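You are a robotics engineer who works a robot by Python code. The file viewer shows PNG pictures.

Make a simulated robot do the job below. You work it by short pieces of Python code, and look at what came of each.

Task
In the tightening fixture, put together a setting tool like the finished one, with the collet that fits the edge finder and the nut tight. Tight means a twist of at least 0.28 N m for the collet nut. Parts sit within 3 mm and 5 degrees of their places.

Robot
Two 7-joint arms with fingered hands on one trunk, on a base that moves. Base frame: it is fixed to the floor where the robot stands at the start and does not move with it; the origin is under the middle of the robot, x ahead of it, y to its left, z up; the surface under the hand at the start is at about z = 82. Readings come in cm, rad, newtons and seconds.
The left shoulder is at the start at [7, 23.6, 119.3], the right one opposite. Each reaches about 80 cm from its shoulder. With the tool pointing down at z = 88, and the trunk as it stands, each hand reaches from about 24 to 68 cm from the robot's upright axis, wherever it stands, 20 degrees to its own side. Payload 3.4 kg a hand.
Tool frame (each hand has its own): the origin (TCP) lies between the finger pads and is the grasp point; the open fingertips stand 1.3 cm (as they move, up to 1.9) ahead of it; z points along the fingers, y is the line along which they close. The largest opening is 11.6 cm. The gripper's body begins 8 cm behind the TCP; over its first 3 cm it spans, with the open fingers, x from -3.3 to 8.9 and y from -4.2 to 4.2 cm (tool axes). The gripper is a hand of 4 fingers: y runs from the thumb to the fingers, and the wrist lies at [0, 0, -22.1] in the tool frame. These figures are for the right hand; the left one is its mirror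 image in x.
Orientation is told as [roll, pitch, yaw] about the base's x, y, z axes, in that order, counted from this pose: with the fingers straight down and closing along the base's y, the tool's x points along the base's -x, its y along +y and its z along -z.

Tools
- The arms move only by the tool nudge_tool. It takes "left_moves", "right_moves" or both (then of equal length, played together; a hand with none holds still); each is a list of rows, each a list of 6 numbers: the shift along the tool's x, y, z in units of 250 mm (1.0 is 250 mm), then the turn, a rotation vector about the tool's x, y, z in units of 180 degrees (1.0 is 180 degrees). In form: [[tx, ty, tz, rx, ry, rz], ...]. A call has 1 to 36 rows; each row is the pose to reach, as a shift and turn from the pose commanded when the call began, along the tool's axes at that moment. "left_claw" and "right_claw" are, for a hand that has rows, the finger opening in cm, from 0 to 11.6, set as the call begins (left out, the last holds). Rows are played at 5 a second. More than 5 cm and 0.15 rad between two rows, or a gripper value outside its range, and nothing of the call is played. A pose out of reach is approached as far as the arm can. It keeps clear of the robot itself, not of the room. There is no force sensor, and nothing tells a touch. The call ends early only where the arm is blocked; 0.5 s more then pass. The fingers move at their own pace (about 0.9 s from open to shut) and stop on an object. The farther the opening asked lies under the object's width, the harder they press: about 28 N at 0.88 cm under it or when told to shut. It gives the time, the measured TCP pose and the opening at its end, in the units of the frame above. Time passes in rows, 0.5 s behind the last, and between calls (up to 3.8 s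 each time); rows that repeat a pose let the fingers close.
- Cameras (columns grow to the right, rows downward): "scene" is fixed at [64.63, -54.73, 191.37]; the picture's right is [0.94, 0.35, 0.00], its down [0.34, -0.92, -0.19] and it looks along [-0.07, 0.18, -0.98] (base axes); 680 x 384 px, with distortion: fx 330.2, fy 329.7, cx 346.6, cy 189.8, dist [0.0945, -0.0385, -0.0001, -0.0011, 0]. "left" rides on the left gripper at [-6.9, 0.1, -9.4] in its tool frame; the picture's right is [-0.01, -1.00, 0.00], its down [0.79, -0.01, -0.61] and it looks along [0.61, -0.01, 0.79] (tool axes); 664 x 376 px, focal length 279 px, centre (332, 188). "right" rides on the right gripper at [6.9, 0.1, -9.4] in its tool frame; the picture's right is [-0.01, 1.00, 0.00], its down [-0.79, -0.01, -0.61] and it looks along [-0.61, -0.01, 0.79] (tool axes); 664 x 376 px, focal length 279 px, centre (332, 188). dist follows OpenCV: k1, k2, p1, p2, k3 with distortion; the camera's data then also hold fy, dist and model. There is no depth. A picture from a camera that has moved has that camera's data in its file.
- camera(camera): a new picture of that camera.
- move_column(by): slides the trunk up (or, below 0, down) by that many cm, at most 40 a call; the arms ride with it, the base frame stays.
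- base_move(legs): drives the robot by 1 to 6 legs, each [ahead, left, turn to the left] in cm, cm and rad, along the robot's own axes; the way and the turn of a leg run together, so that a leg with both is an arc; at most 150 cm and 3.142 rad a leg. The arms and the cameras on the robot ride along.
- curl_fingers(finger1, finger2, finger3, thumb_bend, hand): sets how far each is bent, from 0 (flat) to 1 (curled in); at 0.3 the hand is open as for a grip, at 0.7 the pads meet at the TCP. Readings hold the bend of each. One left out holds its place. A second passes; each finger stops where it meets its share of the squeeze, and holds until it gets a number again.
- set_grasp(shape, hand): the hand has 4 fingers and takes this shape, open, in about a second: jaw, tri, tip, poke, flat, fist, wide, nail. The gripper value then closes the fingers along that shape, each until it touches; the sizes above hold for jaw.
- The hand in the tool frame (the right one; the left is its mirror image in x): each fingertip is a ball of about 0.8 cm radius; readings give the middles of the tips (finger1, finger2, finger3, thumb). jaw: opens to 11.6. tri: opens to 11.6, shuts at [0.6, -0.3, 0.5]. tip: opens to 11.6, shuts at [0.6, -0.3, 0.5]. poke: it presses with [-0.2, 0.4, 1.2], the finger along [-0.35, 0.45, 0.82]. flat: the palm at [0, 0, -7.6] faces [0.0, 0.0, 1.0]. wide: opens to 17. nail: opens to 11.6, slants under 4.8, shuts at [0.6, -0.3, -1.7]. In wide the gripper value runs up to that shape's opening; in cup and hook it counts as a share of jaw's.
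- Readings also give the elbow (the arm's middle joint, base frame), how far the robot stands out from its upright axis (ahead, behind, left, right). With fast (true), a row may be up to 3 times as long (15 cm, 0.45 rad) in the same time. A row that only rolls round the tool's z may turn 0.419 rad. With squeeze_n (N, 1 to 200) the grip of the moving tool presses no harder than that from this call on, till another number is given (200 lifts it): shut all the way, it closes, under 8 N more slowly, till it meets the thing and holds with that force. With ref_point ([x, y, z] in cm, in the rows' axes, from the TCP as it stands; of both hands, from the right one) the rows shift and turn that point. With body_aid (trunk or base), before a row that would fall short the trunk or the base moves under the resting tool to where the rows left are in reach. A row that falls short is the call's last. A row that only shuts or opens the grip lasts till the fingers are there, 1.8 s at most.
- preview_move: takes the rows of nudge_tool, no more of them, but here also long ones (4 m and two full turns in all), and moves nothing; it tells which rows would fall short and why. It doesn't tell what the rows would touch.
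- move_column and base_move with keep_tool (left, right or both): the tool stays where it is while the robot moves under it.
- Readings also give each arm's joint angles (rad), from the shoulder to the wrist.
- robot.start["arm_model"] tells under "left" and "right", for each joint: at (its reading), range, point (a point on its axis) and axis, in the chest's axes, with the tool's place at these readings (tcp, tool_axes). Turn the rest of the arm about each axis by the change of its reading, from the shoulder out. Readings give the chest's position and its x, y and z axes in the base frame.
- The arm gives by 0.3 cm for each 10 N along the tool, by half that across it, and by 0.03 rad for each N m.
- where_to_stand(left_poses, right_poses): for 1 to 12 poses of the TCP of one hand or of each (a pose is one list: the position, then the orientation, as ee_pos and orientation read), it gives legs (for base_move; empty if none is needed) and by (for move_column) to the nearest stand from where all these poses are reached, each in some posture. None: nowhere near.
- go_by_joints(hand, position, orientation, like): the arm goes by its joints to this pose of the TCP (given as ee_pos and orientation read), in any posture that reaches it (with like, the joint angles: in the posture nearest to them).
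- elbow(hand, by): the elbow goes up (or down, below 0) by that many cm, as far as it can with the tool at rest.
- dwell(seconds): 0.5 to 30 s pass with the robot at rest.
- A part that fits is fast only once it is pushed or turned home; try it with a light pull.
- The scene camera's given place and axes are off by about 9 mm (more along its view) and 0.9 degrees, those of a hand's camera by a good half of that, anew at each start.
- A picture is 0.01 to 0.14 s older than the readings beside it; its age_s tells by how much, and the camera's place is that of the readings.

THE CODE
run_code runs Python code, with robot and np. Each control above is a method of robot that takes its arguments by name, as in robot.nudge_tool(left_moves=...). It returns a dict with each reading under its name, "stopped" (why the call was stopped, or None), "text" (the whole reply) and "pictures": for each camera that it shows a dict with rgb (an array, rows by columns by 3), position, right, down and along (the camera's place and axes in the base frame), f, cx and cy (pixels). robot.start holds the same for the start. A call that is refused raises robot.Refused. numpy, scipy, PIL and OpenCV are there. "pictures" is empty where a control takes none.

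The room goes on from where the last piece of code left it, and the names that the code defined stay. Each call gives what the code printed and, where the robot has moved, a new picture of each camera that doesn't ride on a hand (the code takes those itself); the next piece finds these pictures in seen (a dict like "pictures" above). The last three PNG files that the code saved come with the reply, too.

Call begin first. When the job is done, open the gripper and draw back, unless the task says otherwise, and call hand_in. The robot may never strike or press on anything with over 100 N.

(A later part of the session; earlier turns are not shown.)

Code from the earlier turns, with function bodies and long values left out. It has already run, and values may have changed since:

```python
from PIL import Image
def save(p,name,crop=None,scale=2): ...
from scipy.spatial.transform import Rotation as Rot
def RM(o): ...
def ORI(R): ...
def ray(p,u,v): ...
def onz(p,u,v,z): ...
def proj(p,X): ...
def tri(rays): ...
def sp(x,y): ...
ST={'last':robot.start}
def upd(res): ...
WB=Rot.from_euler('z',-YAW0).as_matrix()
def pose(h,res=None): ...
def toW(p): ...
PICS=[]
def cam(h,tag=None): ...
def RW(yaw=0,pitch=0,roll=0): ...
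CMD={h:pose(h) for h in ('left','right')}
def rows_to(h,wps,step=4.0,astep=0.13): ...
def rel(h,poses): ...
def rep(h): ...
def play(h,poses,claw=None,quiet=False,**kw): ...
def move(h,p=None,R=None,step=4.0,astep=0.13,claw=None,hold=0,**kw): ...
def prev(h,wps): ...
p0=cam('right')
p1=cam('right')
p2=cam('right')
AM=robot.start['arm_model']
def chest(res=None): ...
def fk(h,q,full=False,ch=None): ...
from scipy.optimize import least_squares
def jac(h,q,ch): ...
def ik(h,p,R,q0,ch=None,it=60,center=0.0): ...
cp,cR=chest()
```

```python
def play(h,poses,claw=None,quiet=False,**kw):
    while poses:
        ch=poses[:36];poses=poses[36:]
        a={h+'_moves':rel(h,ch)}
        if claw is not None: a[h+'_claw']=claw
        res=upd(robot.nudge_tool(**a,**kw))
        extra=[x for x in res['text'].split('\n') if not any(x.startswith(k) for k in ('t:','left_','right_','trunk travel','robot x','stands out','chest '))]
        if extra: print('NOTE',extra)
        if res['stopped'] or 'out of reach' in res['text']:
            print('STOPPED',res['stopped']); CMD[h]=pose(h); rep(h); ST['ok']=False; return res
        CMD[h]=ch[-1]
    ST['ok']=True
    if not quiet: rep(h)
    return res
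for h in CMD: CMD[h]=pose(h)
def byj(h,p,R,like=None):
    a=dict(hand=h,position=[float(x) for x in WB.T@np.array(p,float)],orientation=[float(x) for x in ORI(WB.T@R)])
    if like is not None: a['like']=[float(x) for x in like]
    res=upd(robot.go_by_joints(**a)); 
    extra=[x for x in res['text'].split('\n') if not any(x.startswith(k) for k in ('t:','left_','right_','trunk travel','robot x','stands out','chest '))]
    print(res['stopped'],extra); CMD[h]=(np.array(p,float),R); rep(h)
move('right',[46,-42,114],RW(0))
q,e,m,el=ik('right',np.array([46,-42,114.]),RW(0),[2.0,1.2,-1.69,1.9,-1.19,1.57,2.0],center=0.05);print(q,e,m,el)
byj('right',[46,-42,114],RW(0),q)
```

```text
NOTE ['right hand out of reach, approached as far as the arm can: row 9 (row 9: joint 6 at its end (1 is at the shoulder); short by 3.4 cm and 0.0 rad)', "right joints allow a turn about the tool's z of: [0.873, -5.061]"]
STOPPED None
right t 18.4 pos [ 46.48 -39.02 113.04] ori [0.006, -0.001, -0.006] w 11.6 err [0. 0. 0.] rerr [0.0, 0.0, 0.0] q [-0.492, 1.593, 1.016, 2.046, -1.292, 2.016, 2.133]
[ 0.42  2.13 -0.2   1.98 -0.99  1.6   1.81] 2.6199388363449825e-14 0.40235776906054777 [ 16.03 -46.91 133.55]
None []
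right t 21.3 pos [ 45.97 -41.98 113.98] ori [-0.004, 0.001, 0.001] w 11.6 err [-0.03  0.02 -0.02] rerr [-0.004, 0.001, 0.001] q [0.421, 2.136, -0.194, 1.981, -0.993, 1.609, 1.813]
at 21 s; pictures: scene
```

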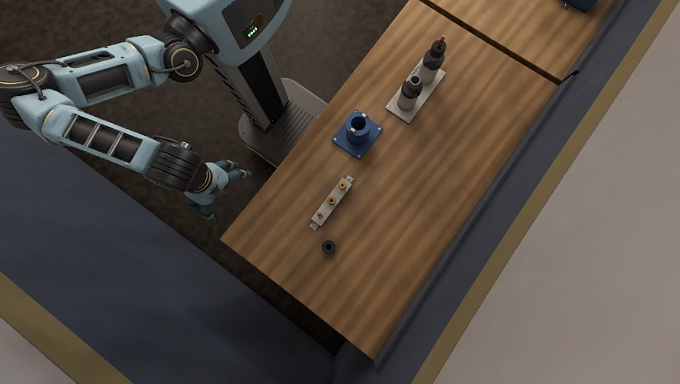

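```python
q,e,m,el=ik('right',np.array([56,-32,112.]),RW(0),[2.2,0.9,-1.9,1.9,-1.0,1.5,2.0]);print(q,e,m,el)
byj('right',[56,-32,112],RW(0),q)
```

```text
[ 2.34  1.13 -2.06  1.79 -1.22  1.73  2.19] 1.5694251782806405e-06 0.281719100482579 [ 30.09 -47.02 128.48]
None []
right t 24.5 pos [ 55.96 -31.98 111.92] ori [0.001, 0.002, 0.0] w 11.6 err [-0.04  0.02 -0.08] rerr [0.001, 0.002, -0.0] q [2.281, 1.143, -1.963, 1.799, -1.236, 1.761, 2.206]
at 25 s; pictures: scene
```

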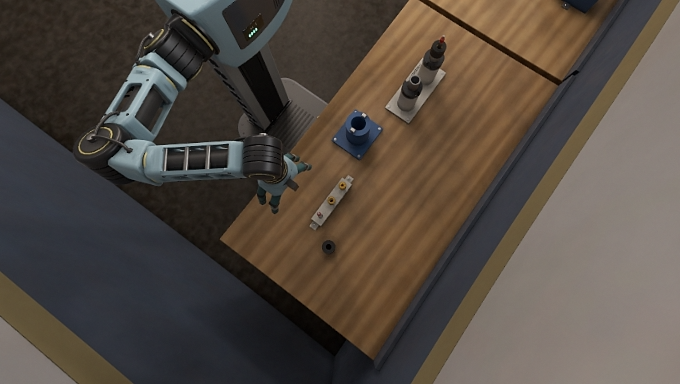

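```python
move('right',[52,0,104],RW(0),hold=2); pa=cam('right','A')
move('right',[56,-2,104],RW(np.pi/2),hold=2); pb=cam('right','B')
save(pa,'a.png');save(pb,'b.png')
```

```text
NOTE ["right joints allow a turn about the tool's z of: [0.698, -5.934]"]
right t 27.8 pos [ 52.23   0.   104.19] ori [-0.001, 0.0, 0.002] w 11.6 err [0.23 0.   0.19] rerr [-0.001, -0.0, 0.002] q [2.073, 0.295, -1.868, 1.775, -1.122, 1.356, 2.932]
NOTE ["right joints allow a turn about the tool's z of: [2.269, -4.189]"]
right t 30.9 pos [ 56.12  -1.96 104.07] ori [0.002, -0.002, 1.573] w 11.6 err [0.12 0.04 0.07] rerr [0.002, 0.002, 0.002] q [1.918, 0.354, -1.749, 1.669, -1.251, 1.487, 1.272]
at 31 s; pictures: scene, a.png, b.png
```

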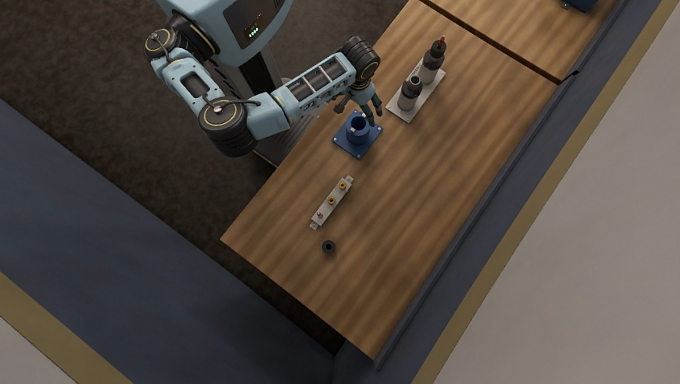

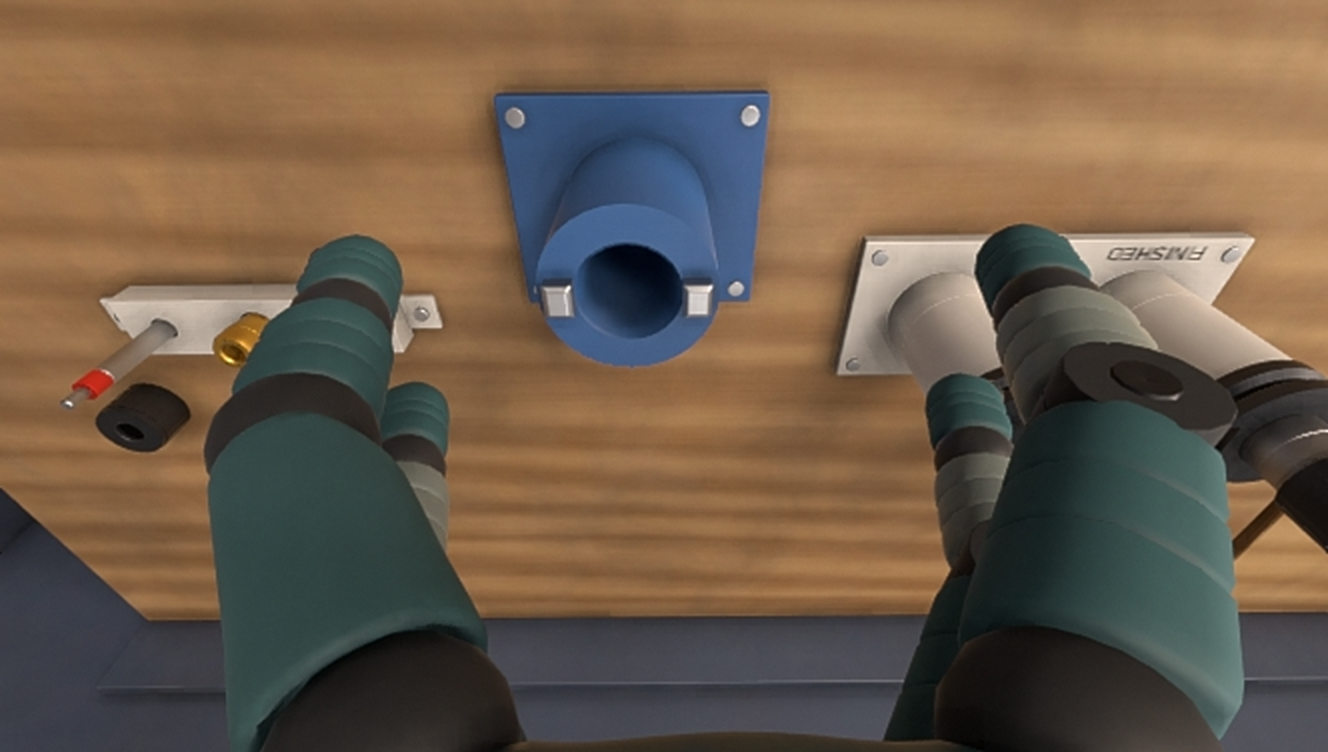

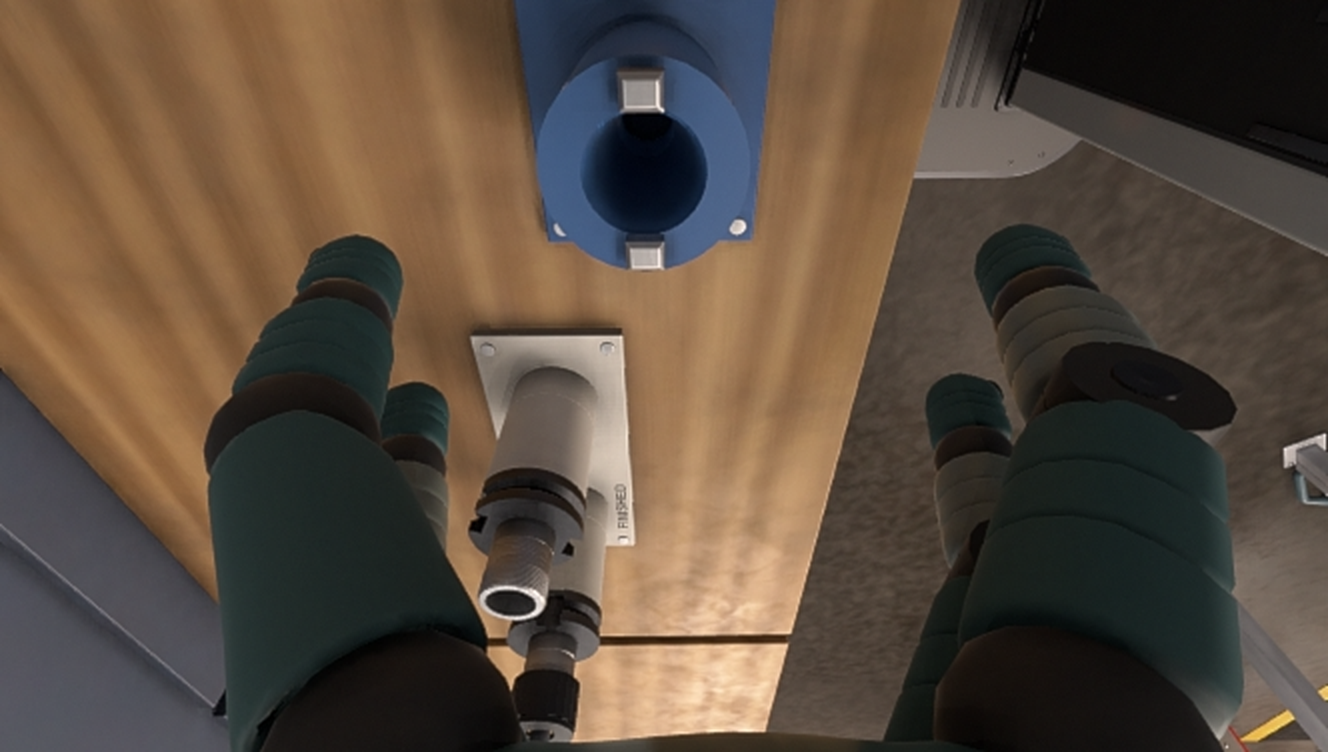

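```python
move('right',[58,1,104],RW(np.pi),hold=2); pc=cam('right','C')
move('right',[55,3,104],RW(1.5*np.pi),hold=2); pd=cam('right','D')
save(pc,'a.png');save(pd,'b.png')
```

```text
NOTE ["right joints allow a turn about the tool's z of: [3.84, -2.618]"]
right t 34.1 pos [ 58.     1.   104.13] ori [0.004, -0.005, -3.14] w 11.6 err [ 0.   -0.    0.13] rerr [-0.004, 0.005, 0.001] q [1.796, 0.232, -1.627, 1.487, -1.353, 1.59, -0.319]
NOTE ["right joints allow a turn about the tool's z of: [4.887, -1.222]"]
right t 37.3 pos [ 55.     3.02 103.91] ori [0.002, -0.003, -1.571] w 11.6 err [ 0.    0.02 -0.09] rerr [-0.003, -0.002, -0.0] q [1.735, 0.206, -1.545, 1.571, -1.414, 1.63, -1.768]
at 37 s; pictures: scene, a.png, b.png
```

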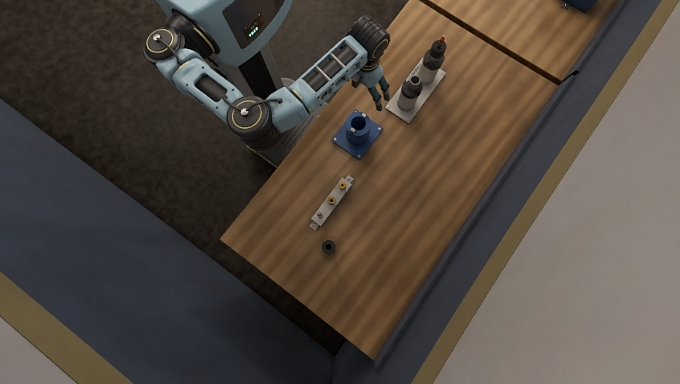

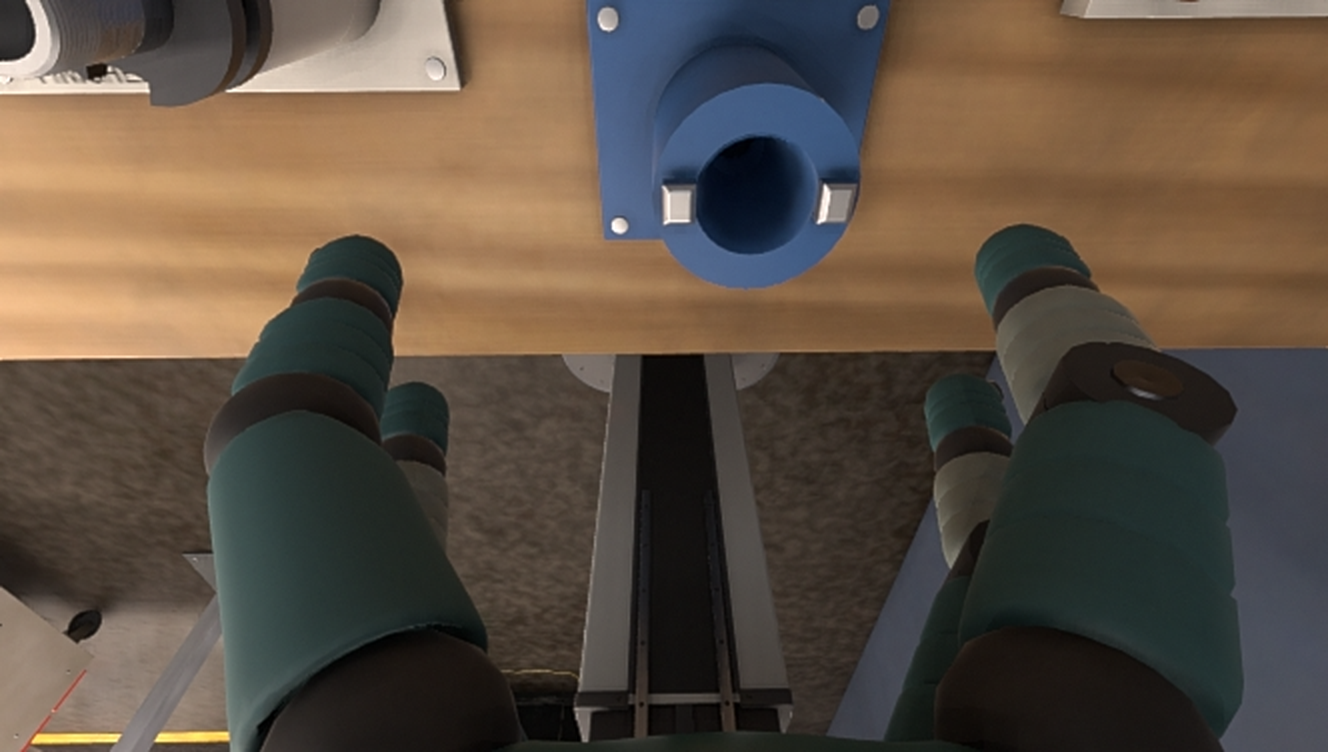

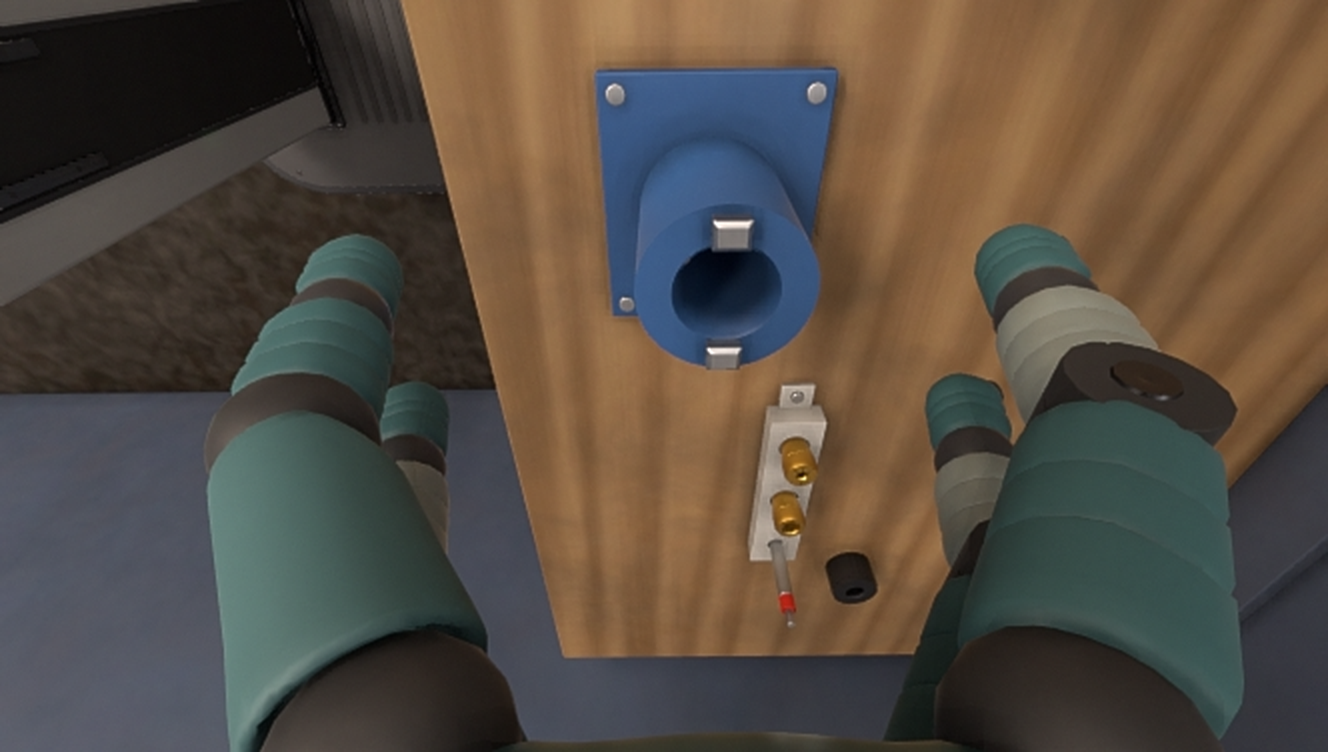

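```python
OBS={
p0['id']:dict(sA=(541,241),sB=(843,241),c1=(693,271),c2=(797,271),ef=(580,315),nut=(511,366),fNR=(1061,16),fNL=(1303,15),fFR=(990,213),kR=(1221,183),rFR=(1262,297)),
p1['id']:dict(sA=(498,271),sB=(890,271),c1=(699,315),c2=(836,316),ef=(544,382),nut=(467,425),fFR=(1083,236)),
p2['id']:dict(fNR=(663,91),fNL=(878,89),fFR=(663,255),kR=(728,248),kL=(854,247),sB=(545,278),c2=(478,308),rNR=(980,224),rFR=(941,327),rNL=(1302,222)),
pa['id']:dict(fNR=(514,118),fNL=(751,115),fFL=(736,289),kR=(555,300),kL=(698,299),sB=(421,313),ef=(67,404),nut=(129,432),rNR=(879,258),rFR=(852,364),rNL=(1231,255),c1=(231,349)),
pb['id']:dict(kR=(641,91),kL=(646,256),fNL=(738,227),rFR=(488,349),rNR=(607,348)),
pc['id']:dict(fFL=(607,19),fFR=(868,17),fNL=(619,225),kL=(677,203),kR=(836,203),rNR=(435,69)),
pd['id']:dict(fNL=(615,94),fFL=(817,92),fNR=(626,303),kL=(733,235),kR=(723,358),sB=(797,397),c2=(801,474),c1=(790,526),ef=(791,625),nut=(853,592))}
CAL={'left':np.zeros(7),'right':np.zeros(7)}
def corr(p,cal=None,d=None):
    cal=CAL[p['hand']] if cal is None else cal
    C=np.stack([p['right'],p['down'],p['along']],1); U,_,Vt=np.linalg.svd(C); C=U@Vt
    o=p['position']+C@cal[:3]; C=C@Rot.from_rotvec(cal[3:6]).as_matrix()
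    if d is not None:
        Rd=Rot.from_rotvec(d[3:]).as_matrix(); o=p['tcp']+Rd@(o-p['tcp'])+d[:3]; C=Rd@C
    q=dict(p);q.update(position=o,right=C[:,0],down=C[:,1],along=C[:,2],f=p['f']*(1+cal[6]));return q
def BA(OBS,verbose=True):
    names=sorted({n for o in OBS.values() for n in o}); ids=list(OBS)
    X0=[]
    for n in names:
        rs=[ray(corr(PICS[i]),OBS[i][n][0]/2,OBS[i][n][1]/2) for i in ids if n in OBS[i]]
        X0.append(tri(rs)[0] if len(rs)>1 else rs[0][0]+rs[0][1]*25)
    x0=np.r_[CAL['left'],CAL['right'],np.zeros(6*len(ids)),np.ravel(X0)]
    def f(x,det=False):
        cal={'left':x[:7],'right':x[7:14]};D=x[14:14+6*len(ids)].reshape(-1,6);X=x[14+6*len(ids):].reshape(-1,3);r=[];dd={}
        for k,i in enumerate(ids):
            q=corr(PICS[i],cal[PICS[i]['hand']],D[k]);ns=list(OBS[i])
            e=proj(q,X[[names.index(n) for n in ns]])-np.array([OBS[i][n] for n in ns])/2
            dd[i]=dict(zip(ns,e)); r+=[e.ravel()/0.5,D[k,:3]/0.07,D[k,3:]/0.002]
        for c in cal.values(): r+=[c[:3]/0.5,c[3:6]/0.01,c[6:]/0.003]
        if det: return cal,D,dict(zip(names,X)),dd
        return np.concatenate(r)
    s=least_squares(f,x0,loss='soft_l1',f_scale=2)
    cal,D,X,dd=f(s.x,True)
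    if verbose:
        for h in cal: print(h,np.round(cal[h],4).tolist())
        for k,i in enumerate(ids): print(i,np.round(D[k],3).tolist(),{n:np.round(e,1).tolist() for n,e in dd[i].items() if np.abs(e).max()>0.9})
        for n in X: print(n,X[n])
    return cal,dict(zip(ids,D)),X
cal,DD,PT=BA(OBS); CAL.update(cal)
```

```text
left [0.0, 0.0, 0.0, 0.0, 0.0, 0.0, 0.0]
right [-0.5047, 0.1289, 0.0751, -0.0067, -0.0002, 0.0075, -0.0014]
0 [0.061, 0.027, -0.014, 0.0, 0.001, -0.001] {}
1 [-0.065, -0.014, -0.046, -0.0, 0.001, 0.001] {}
2 [0.038, -0.015, 0.055, 0.0, -0.001, -0.001] {}
3 [0.083, 0.042, 0.03, -0.0, -0.001, 0.0] {'c1': [0.6, 0.9]}
4 [0.0, -0.134, -0.027, -0.001, -0.0, -0.001] {}
5 [-0.061, -0.003, 0.056, 0.0, 0.0, -0.0] {}
6 [-0.053, 0.069, -0.052, -0.001, -0.0, 0.001] {}
c1 [ 63.98 -26.06  86.65]
c2 [ 64.13 -20.05  86.61]
ef [ 64.03 -32.02  91.26]
fFL [62.26  3.9  83.22]
fFR [62.15 -8.12 83.22]
fNL [52.32  3.99 83.18]
fNR [52.23 -7.97 83.21]
kL [57.27  0.93 93.07]
kR [57.19 -5.02 93.09]
nut [ 71.9  -38.38  84.88]
rFR [68.31 12.22 83.04]
rNL [60.54 33.2  83.1 ]
rNR [60.35 12.3  83.17]
sA [ 63.08 -35.15  84.14]
sB [ 64.13 -16.37  82.51]
at 37 s; pictures: none, as the robot has not moved
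```

```python
def play(h,poses,claw=None,quiet=False,**kw):
    while poses:
        ch=poses[:36];poses=poses[36:]
        a={h+'_moves':rel(h,ch)}
        if claw is not None: a[h+'_claw']=claw
        res=upd(robot.nudge_tool(**a,**kw))
        extra=[x for x in res['text'].split('\n') if not any(x.startswith(k) for k in ('t:','left_','right_','trunk travel','robot x','stands out','chest ','right joints allow','left joints allow'))]
        if extra: print('NOTE',extra)
        if res['stopped'] or 'out of reach' in res['text']:
            print('STOPPED',res['stopped']); CMD[h]=pose(h); rep(h); raise RuntimeError('short')
        CMD[h]=ch[-1]
    if not quiet: rep(h)
    return res
YAW={'left':0.0,'right':1.5*np.pi}
def mv(h,p=None,yaw=None,pitch=0,roll=0,step=4.0,astep=0.13,claw=None,hold=0,**kw):
    # move with unwrapped yaw
    p=CMD[h][0] if p is None else np.array(p,float); y0=YAW[h]; yaw=y0 if yaw is None else yaw
    n=max(1,int(np.ceil(abs(yaw-y0)/2.0))); pa=CMD[h][0]
    wps=[(pa+(p-pa)*(i+1)/n,RW(y0+(yaw-y0)*(i+1)/n,pitch*(i+1)/n,roll*(i+1)/n)) for i in range(n)]
    ps=rows_to(h,wps,step,astep); ps+=[ps[-1]]*hold
    try: res=play(h,ps,claw,**kw); YAW[h]=yaw
    except RuntimeError:
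        y=ORI(CMD[h][1])[2]; mid=(y0+yaw)/2; YAW[h]=y+2*np.pi*np.round((mid-y)/2/np.pi); raise
    return res
mv('right',[56,-12,106],np.pi/2)
mv('right',[54,-32,106],0.3)
prev('left',[([56,20,112],RW(1.5)),([55,17,108],RW(3.0))])
```

```text
right t 43.0 pos [ 56.15 -12.03 105.99] ori [0.002, -0.001, 1.571] w 11.6 err [ 0.15 -0.03 -0.01] rerr [0.001, 0.002, 0.0] q [1.955, 0.682, -1.744, 1.845, -1.267, 1.559, 1.14]
right t 46.1 pos [ 54.11 -32.1  105.89] ori [-0.002, -0.003, 0.303] w 11.6 err [ 0.11 -0.1  -0.11] rerr [-0.001, -0.003, 0.003] q [2.089, 1.276, -1.869, 1.967, -1.361, 1.696, 1.953]
every row is in reach
left fingertips at the last pose, as now bent (base frame): [[53.3, -3.9, 107.4], [56.8, -5.5, 107.4], [62.0, 6.6, 107.4], [58.5, 8.2, 107.4]]
at 46 s; pictures: scene
```

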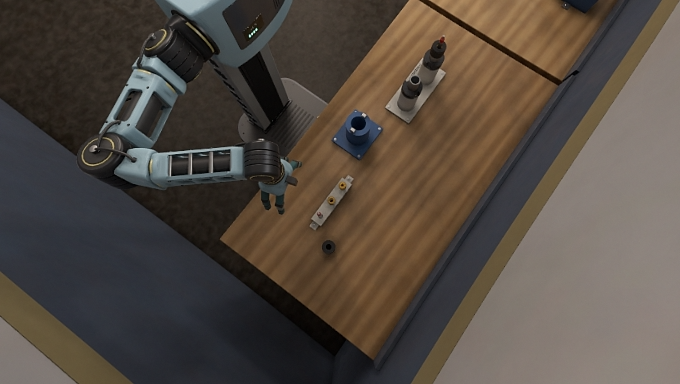

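```python
mv('left',[52,22,114],np.pi/2)
mv('left',[52,22,106],np.pi,hold=2); la=cam('left','LA')
mv('left',[55,8,104],np.pi,hold=2); lb=cam('left','LB')
save(la,'a.png');save(lb,'b.png')
```

```text
left t 49.3 pos [ 52.09  21.72 114.09] ori [0.001, 0.003, 1.576] w 11.59 err [ 0.09 -0.28  0.09] rerr [-0.003, 0.001, 0.005] q [2.534, 0.911, -2.145, 1.96, -0.981, 1.595, 0.894]
left t 52.5 pos [ 52.2   21.77 106.06] ori [-0.001, -0.006, -3.139] w 11.59 err [ 0.2  -0.23  0.06] rerr [0.001, 0.006, 0.002] q [2.358, 0.97, -2.166, 2.082, -1.162, 1.456, 2.529]
left t 55.1 pos [ 55.46   7.83 103.81] ori [-0.001, -0.006, -3.139] w 11.59 err [ 0.46 -0.17 -0.19] rerr [0.001, 0.006, 0.002] q [2.18, 0.469, -2.051, 1.82, -1.073, 1.3, 2.719]
at 55 s; pictures: scene, a.png, b.png
```

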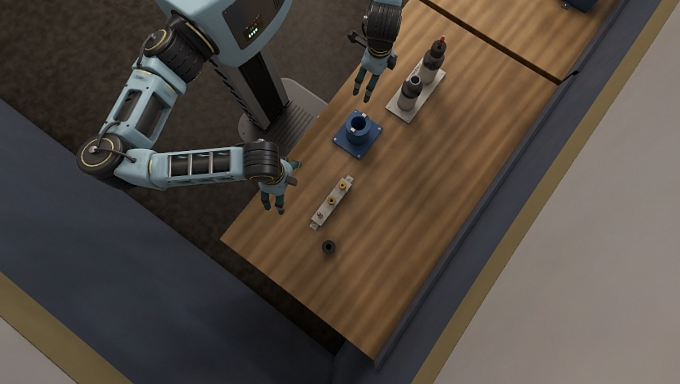

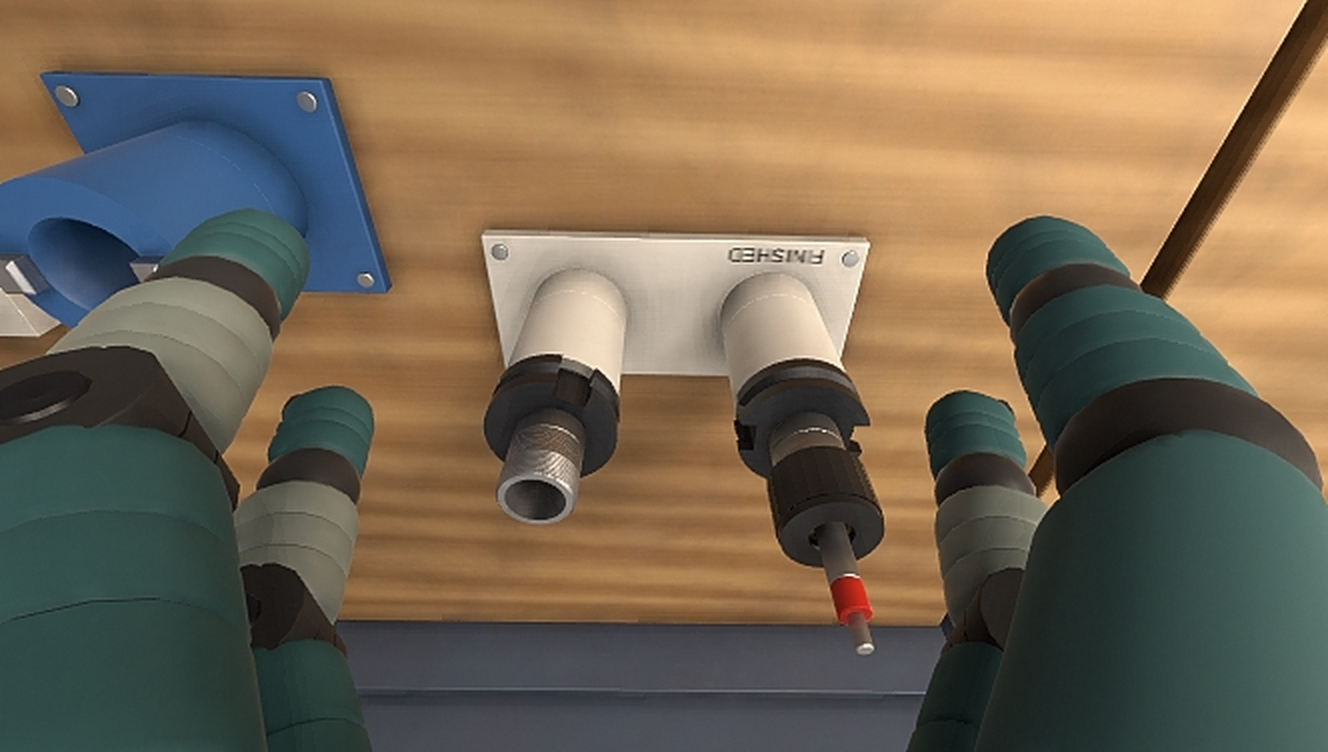

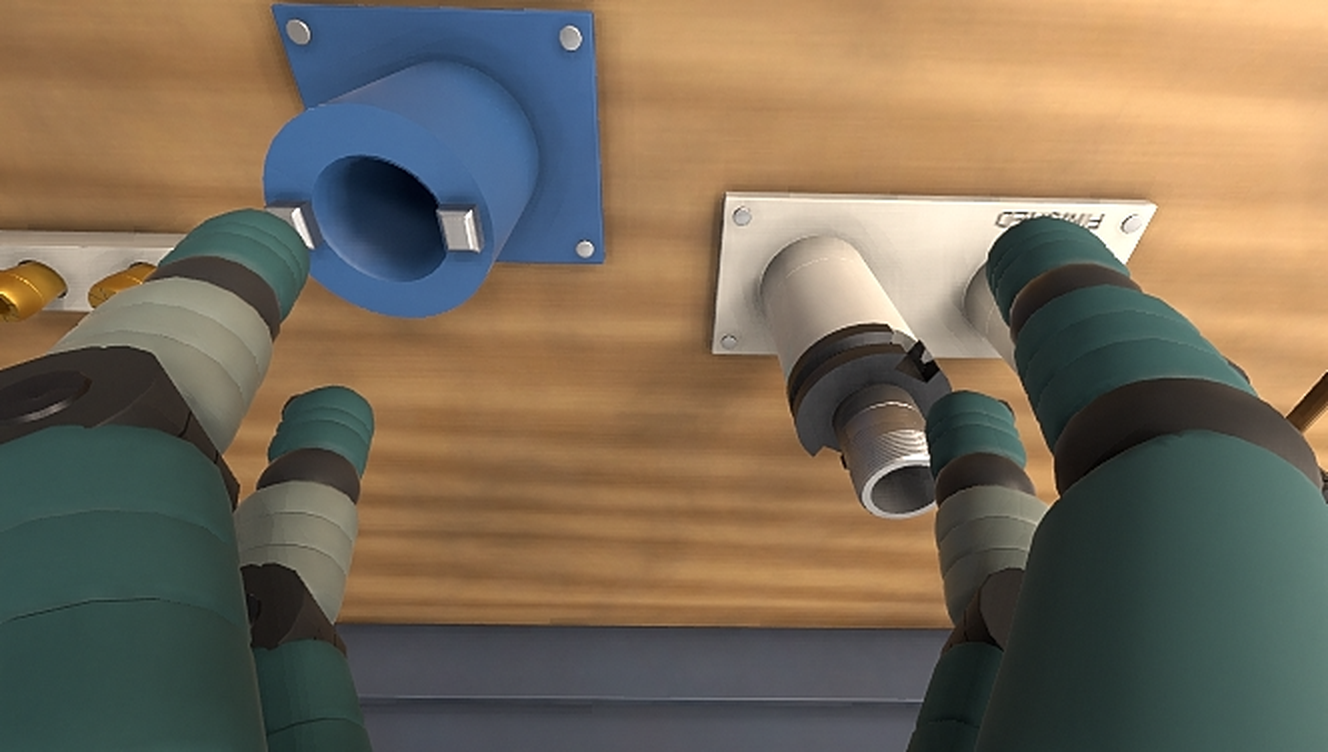

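```python
mv('left',[56,4,105],np.pi/2,hold=2); lc=cam('left','LC')
mv('left',[63,8,109],0,hold=2); ld=cam('left','LD')
mv('left',[63,12,106],-np.pi/2,hold=2); le=cam('left','LE')
save(lc,'a.png');save(ld,'b.png');save(le,'c.png')
```

```text
left t 58.5 pos [ 56.17   3.84 104.81] ori [-0.0, -0.001, 1.578] w 11.59 err [ 0.17 -0.16 -0.19] rerr [0.001, 0.0, 0.007] q [2.011, 0.386, -1.836, 1.691, -1.178, 1.442, 1.227]
left t 61.6 pos [ 63.18   7.97 108.83] ori [0.005, 0.007, 0.0] w 11.59 err [ 0.18 -0.03 -0.17] rerr [0.005, 0.007, -0.0] q [1.908, 0.393, -1.686, 1.384, -1.265, 1.649, -0.588]
left t 64.8 pos [ 63.24  11.95 105.84] ori [-0.001, 0.0, -1.569] w 11.59 err [ 0.24 -0.05 -0.16] rerr [-0.0, 0.001, 0.002] q [1.78, 0.538, -1.593, 1.501, -1.398, 1.667, -2.173]
at 65 s; pictures: scene, a.png, b.png, c.png
```

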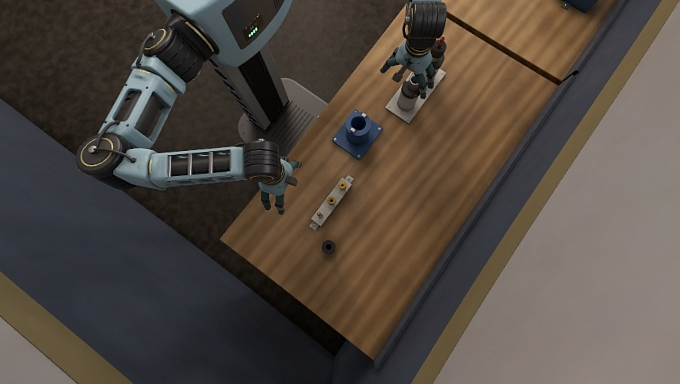

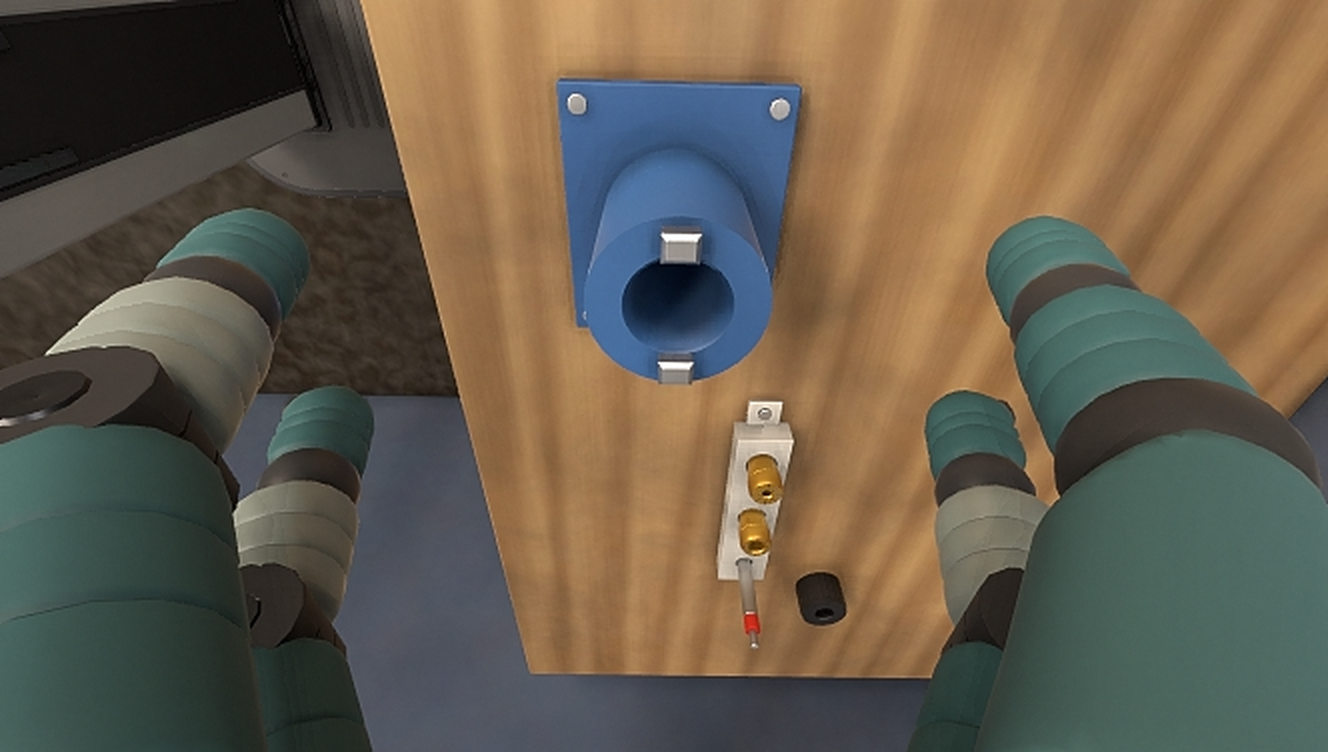

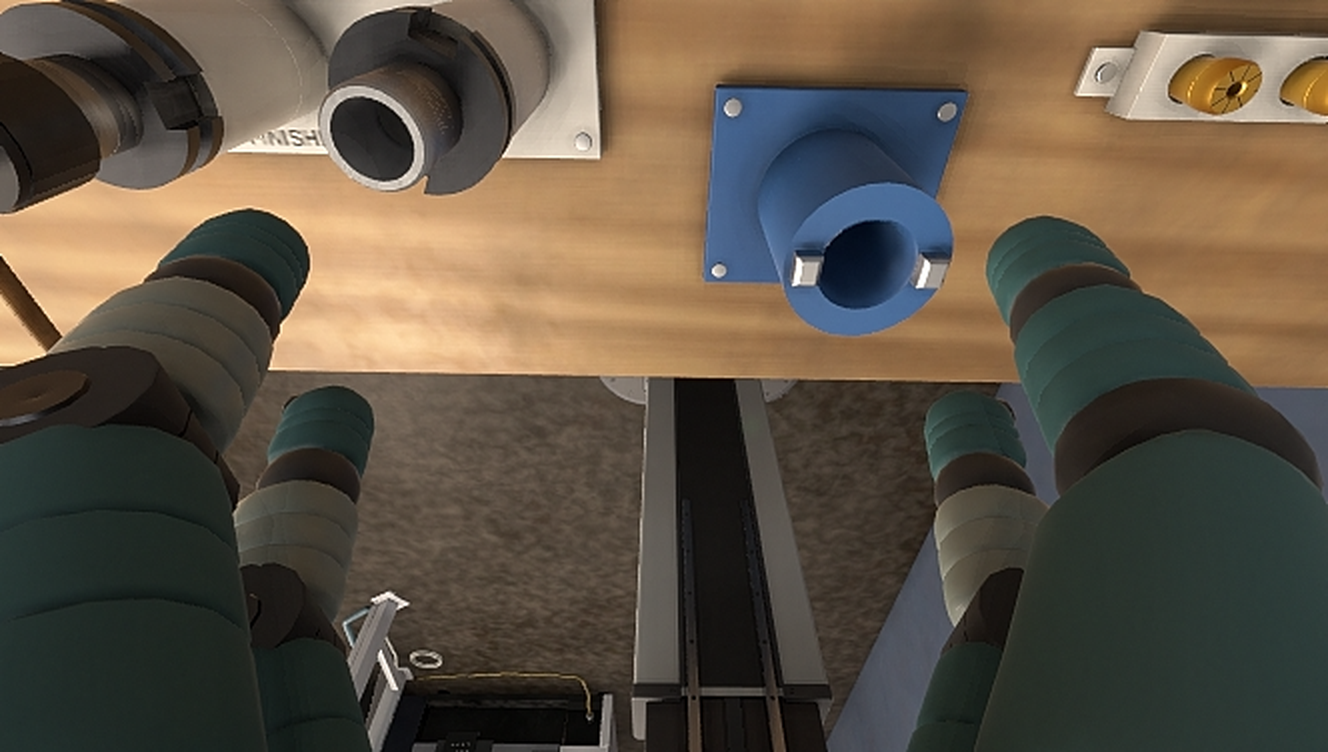

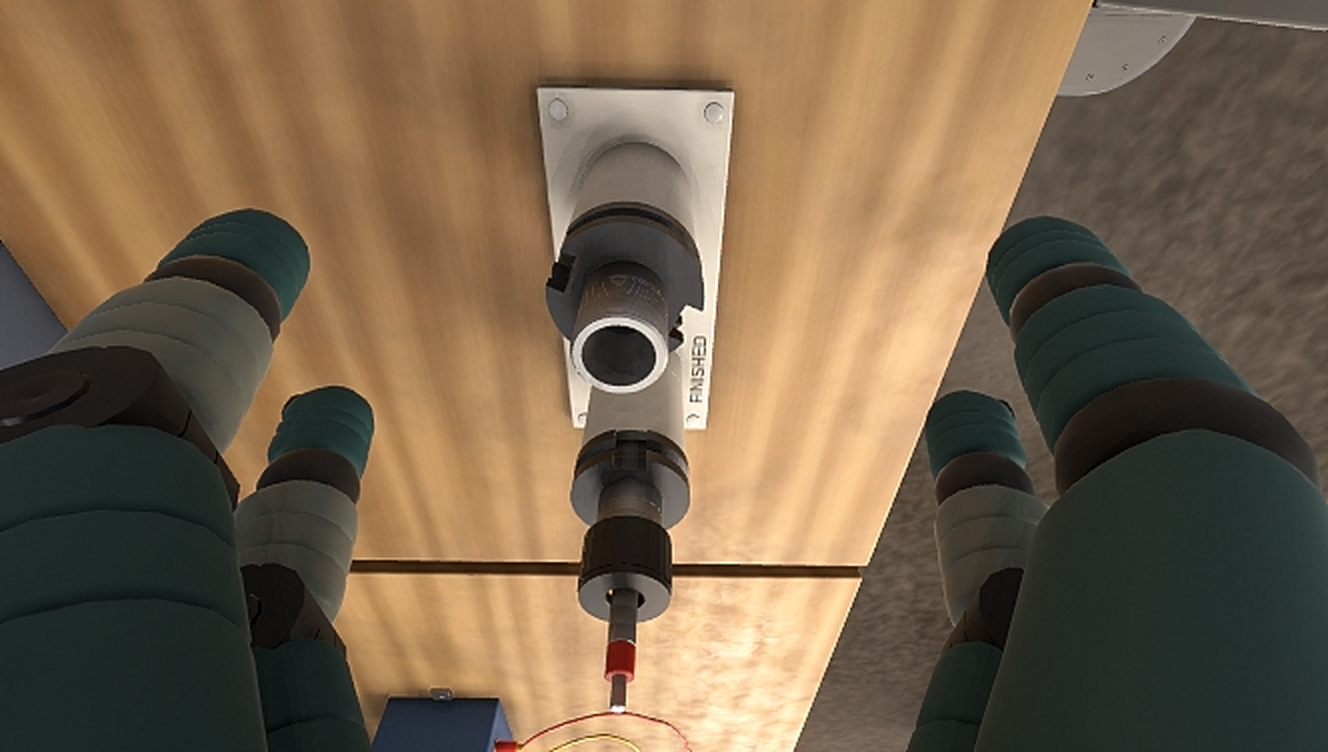

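```python
OBS[pb['id']]['hT']=(512,601)
OBS[la['id']]=dict(fNR=(66,96),fNL=(307,101),fFL=(365,280),rNR=(500,252),rNL=(850,259),hT=(535,499),fT=(865,649),fN=(832,537))
OBS[lb['id']]=dict(fNR=(299,32),fNL=(571,38),fFL=(585,248),kL=(461,229),rNR=(742,216),rFR=(729,342),rNL=(1131,223))
OBS[lc['id']]=dict(fNL=(577,104),fFL=(780,109),kL=(681,248),kR=(675,372),sB=(765,413),c2=(767,492),c1=(756,545),ef=(754,645),nut=(824,613))
OBS[ld['id']]=dict(fFL=(733,107),fFR=(947,111),fNL=(719,271),kL=(807,271),kR=(932,273),rNR=(584,142),hT=(373,137),sB=(1106,73),c2=(1237,88))
OBS[le['id']]=dict(rFR=(558,110),rNR=(714,112),hT=(620,354),fT=(618,709),fN=(624,597),rNL=(692,419))
cal,DD,PT=BA(OBS); CAL.update(cal)
def crop(p,X,rad,name=None,scale=6):
    q=corr(p) if p['hand']!='scene' else p
    u,v=proj(q,X)[0]; b=(int(u-rad),int(v-rad),int(u+rad),int(v+rad))
    im=Image.fromarray(p['rgb']).crop(b).resize((2*rad*scale,2*rad*scale),Image.BICUBIC)
    if name: im.save(name)
    return im,b
def montage(ims,name,cols=None):
    cols=cols or len(ims); w=max(i.width for i in ims);h=max(i.height for i in ims)
    M=Image.new('RGB',(w*cols,h*((len(ims)+cols-1)//cols)))
    for k,i in enumerate(ims): M.paste(i,(w*(k%cols),h*(k//cols)))
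    M.save(name)
def bright(im,g=0.6): return Image.fromarray((255*(np.array(im)/255.)**g).astype(np.uint8))
cs=[crop(p,PT['hT']-[0,0,4],60,scale=6) for p in (la,lb,ld,le)]
print([c[1] for c in cs]); montage([bright(c[0]) for c in cs],'a.png',2)
```

```text
left [0.2828, 0.3278, 1.238, 0.0078, 0.0012, -0.0041, -0.0001]
right [-0.5325, 0.4006, -0.2743, -0.0076, 0.0014, 0.0048, -0.0032]
0 [0.087, 0.014, -0.008, 0.0, 0.001, -0.002] {}
1 [-0.04, -0.02, -0.036, -0.0, 0.001, 0.001] {}
2 [0.011, -0.022, 0.053, -0.0, -0.0, -0.001] {}
3 [0.031, 0.035, 0.029, -0.0, -0.001, 0.001] {'c1': [0.7, 1.0]}
4 [-0.042, -0.157, -0.012, -0.0, 0.0, -0.001] {}
5 [-0.101, -0.02, 0.047, 0.0, 0.0, 0.0] {}
6 [-0.091, 0.054, -0.066, -0.001, -0.0, 0.001] {}
7 [0.018, -0.052, -0.004, -0.001, -0.001, 0.001] {}
8 [0.058, 0.074, 0.021, 0.001, 0.0, -0.001] {}
9 [0.047, 0.074, -0.02, -0.0, -0.001, -0.001] {}
10 [-0.037, 0.013, -0.012, 0.001, -0.0, -0.0] {}
11 [0.045, -0.028, 0.006, -0.001, -0.0, 0.0] {}
c1 [ 64.02 -26.06  87.13]
c2 [ 64.13 -20.07  87.14]
ef [ 64.06 -32.02  91.77]
fFL [62.2   3.9  83.67]
fFR [62.15 -8.09 83.64]
fN [ 64.39  28.81 100.61]
fNL [52.25  3.95 83.66]
fNR [52.2  -8.01 83.69]
fT [ 64.33  28.81 105.18]
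hT [64.27 16.8  98.94]
kL [57.21  0.91 93.54]
kR [57.16 -5.03 93.54]
nut [ 71.98 -38.38  85.38]
rFR [68.27 12.32 83.47]
rNL [60.41 33.3  83.49]
rNR [60.26 12.33 83.6 ]
sA [ 63.13 -35.16  84.64]
sB [ 64.11 -16.36  83.  ]
[(214, 156, 334, 276), (377, 147, 497, 267), (148, -5, 268, 114), (252, 87, 372, 207)]
at 65 s; pictures: a.png
```

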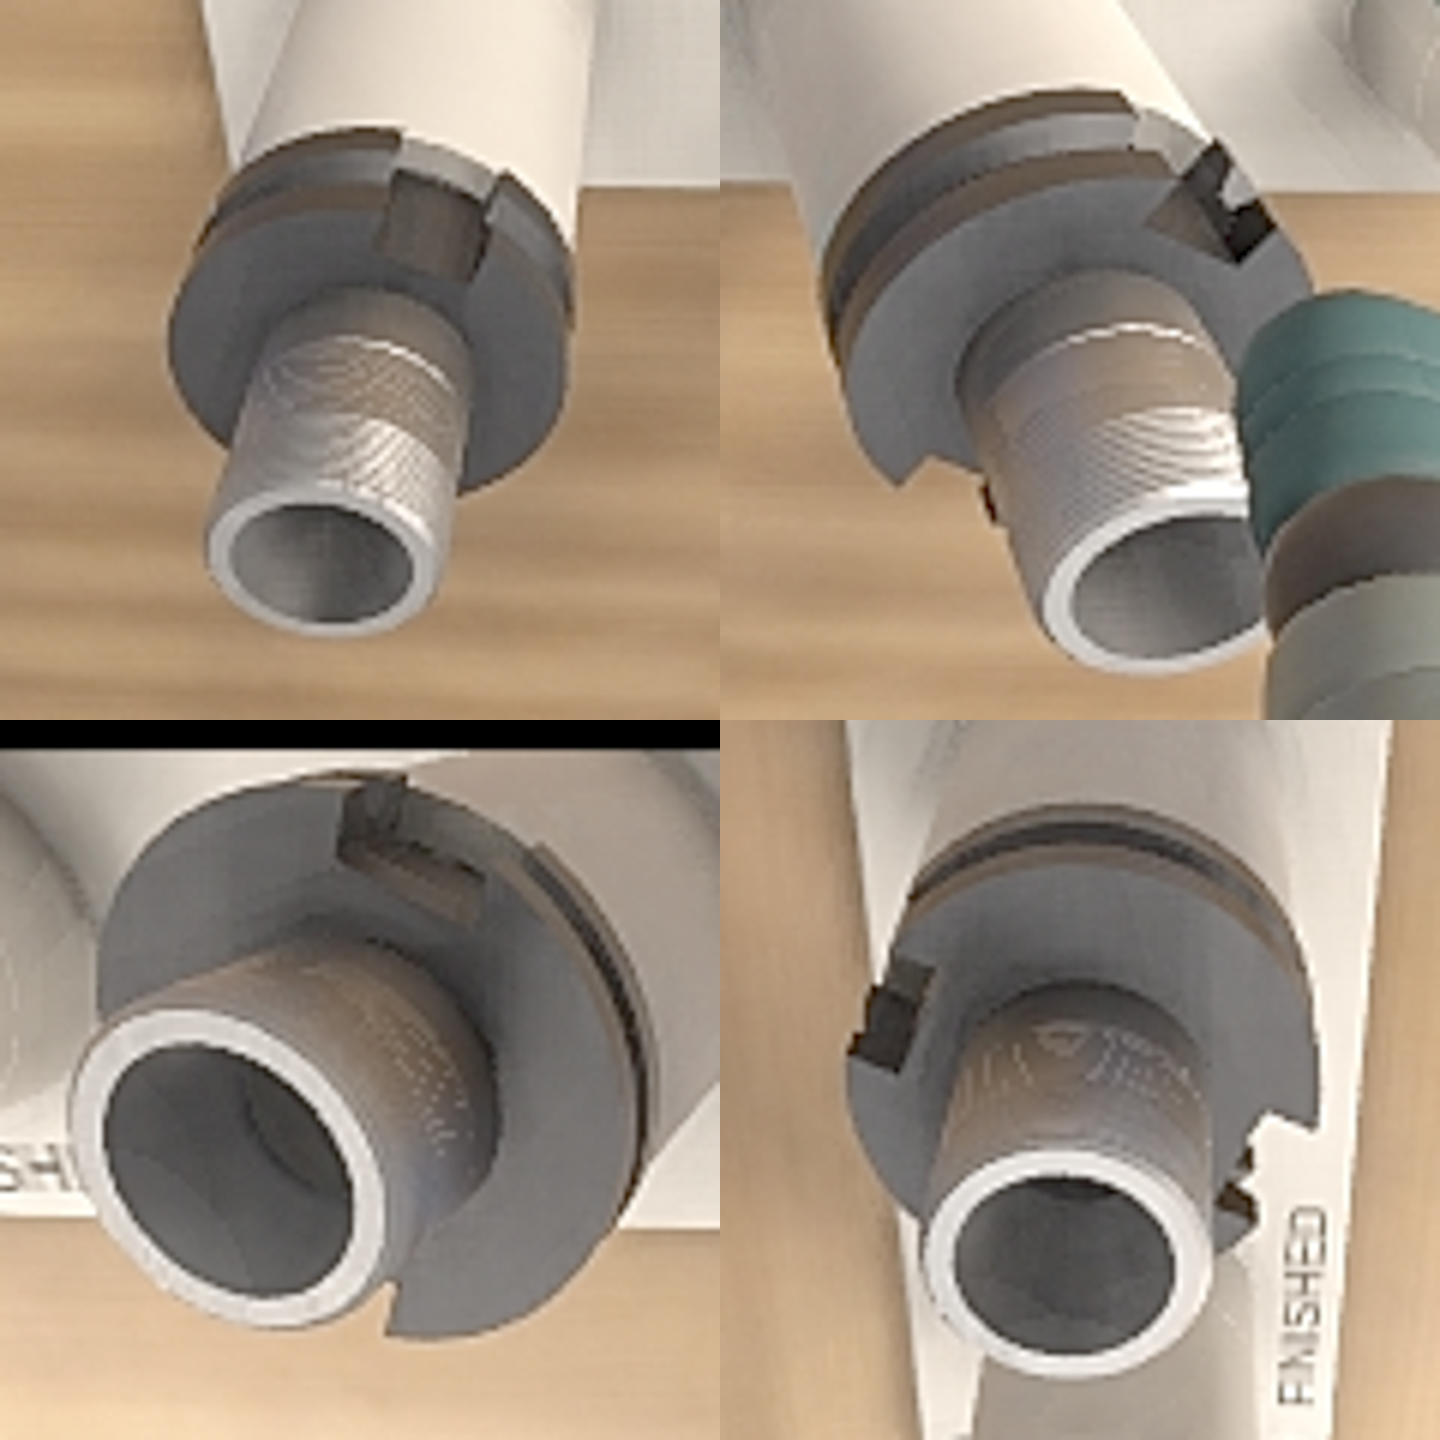

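```python
mv('left',[58,8,110],np.pi/2)
mv('left',[52,10,107],np.pi/2,pitch=0.55,hold=2); lf=cam('left','LF')
mv('left',[56,10,110],np.pi*0.9)
mv('left',[60,10,108],np.pi*0.9,pitch=-0.55,hold=2); lg=cam('left','LG')
save(lf,'a.png');save(lg,'b.png')
```

```text
left t 70.6 pos [ 58.35   7.77 109.82] ori [-0.001, -0.003, 1.578] w 11.59 err [ 0.35 -0.23 -0.18] rerr [0.003, -0.001, 0.007] q [2.058, 0.475, -1.782, 1.625, -1.145, 1.574, 1.107]
left t 73.0 pos [ 52.22   9.83 106.83] ori [-0.003, 0.55, 1.577] w 11.59 err [ 0.22 -0.17 -0.17] rerr [0.0, -0.003, 0.008] q [1.899, 1.061, -1.716, 2.112, -1.075, 1.136, 0.99]
left t 75.9 pos [ 56.13   9.78 109.95] ori [-0.001, 0.001, 2.828] w 11.59 err [ 0.13 -0.22 -0.05] rerr [0.001, -0.001, 0.001] q [2.183, 0.552, -1.899, 1.754, -1.068, 1.501, 2.356]
left t 78.8 pos [ 60.24   9.84 107.94] ori [-0.001, -0.55, 2.834] w 11.59 err [ 0.24 -0.16 -0.06] rerr [0.001, -0.0, 0.006] q [1.932, 0.061, -2.075, 0.827, -0.791, 2.005, 1.944]
at 79 s; pictures: scene, a.png, b.png
```

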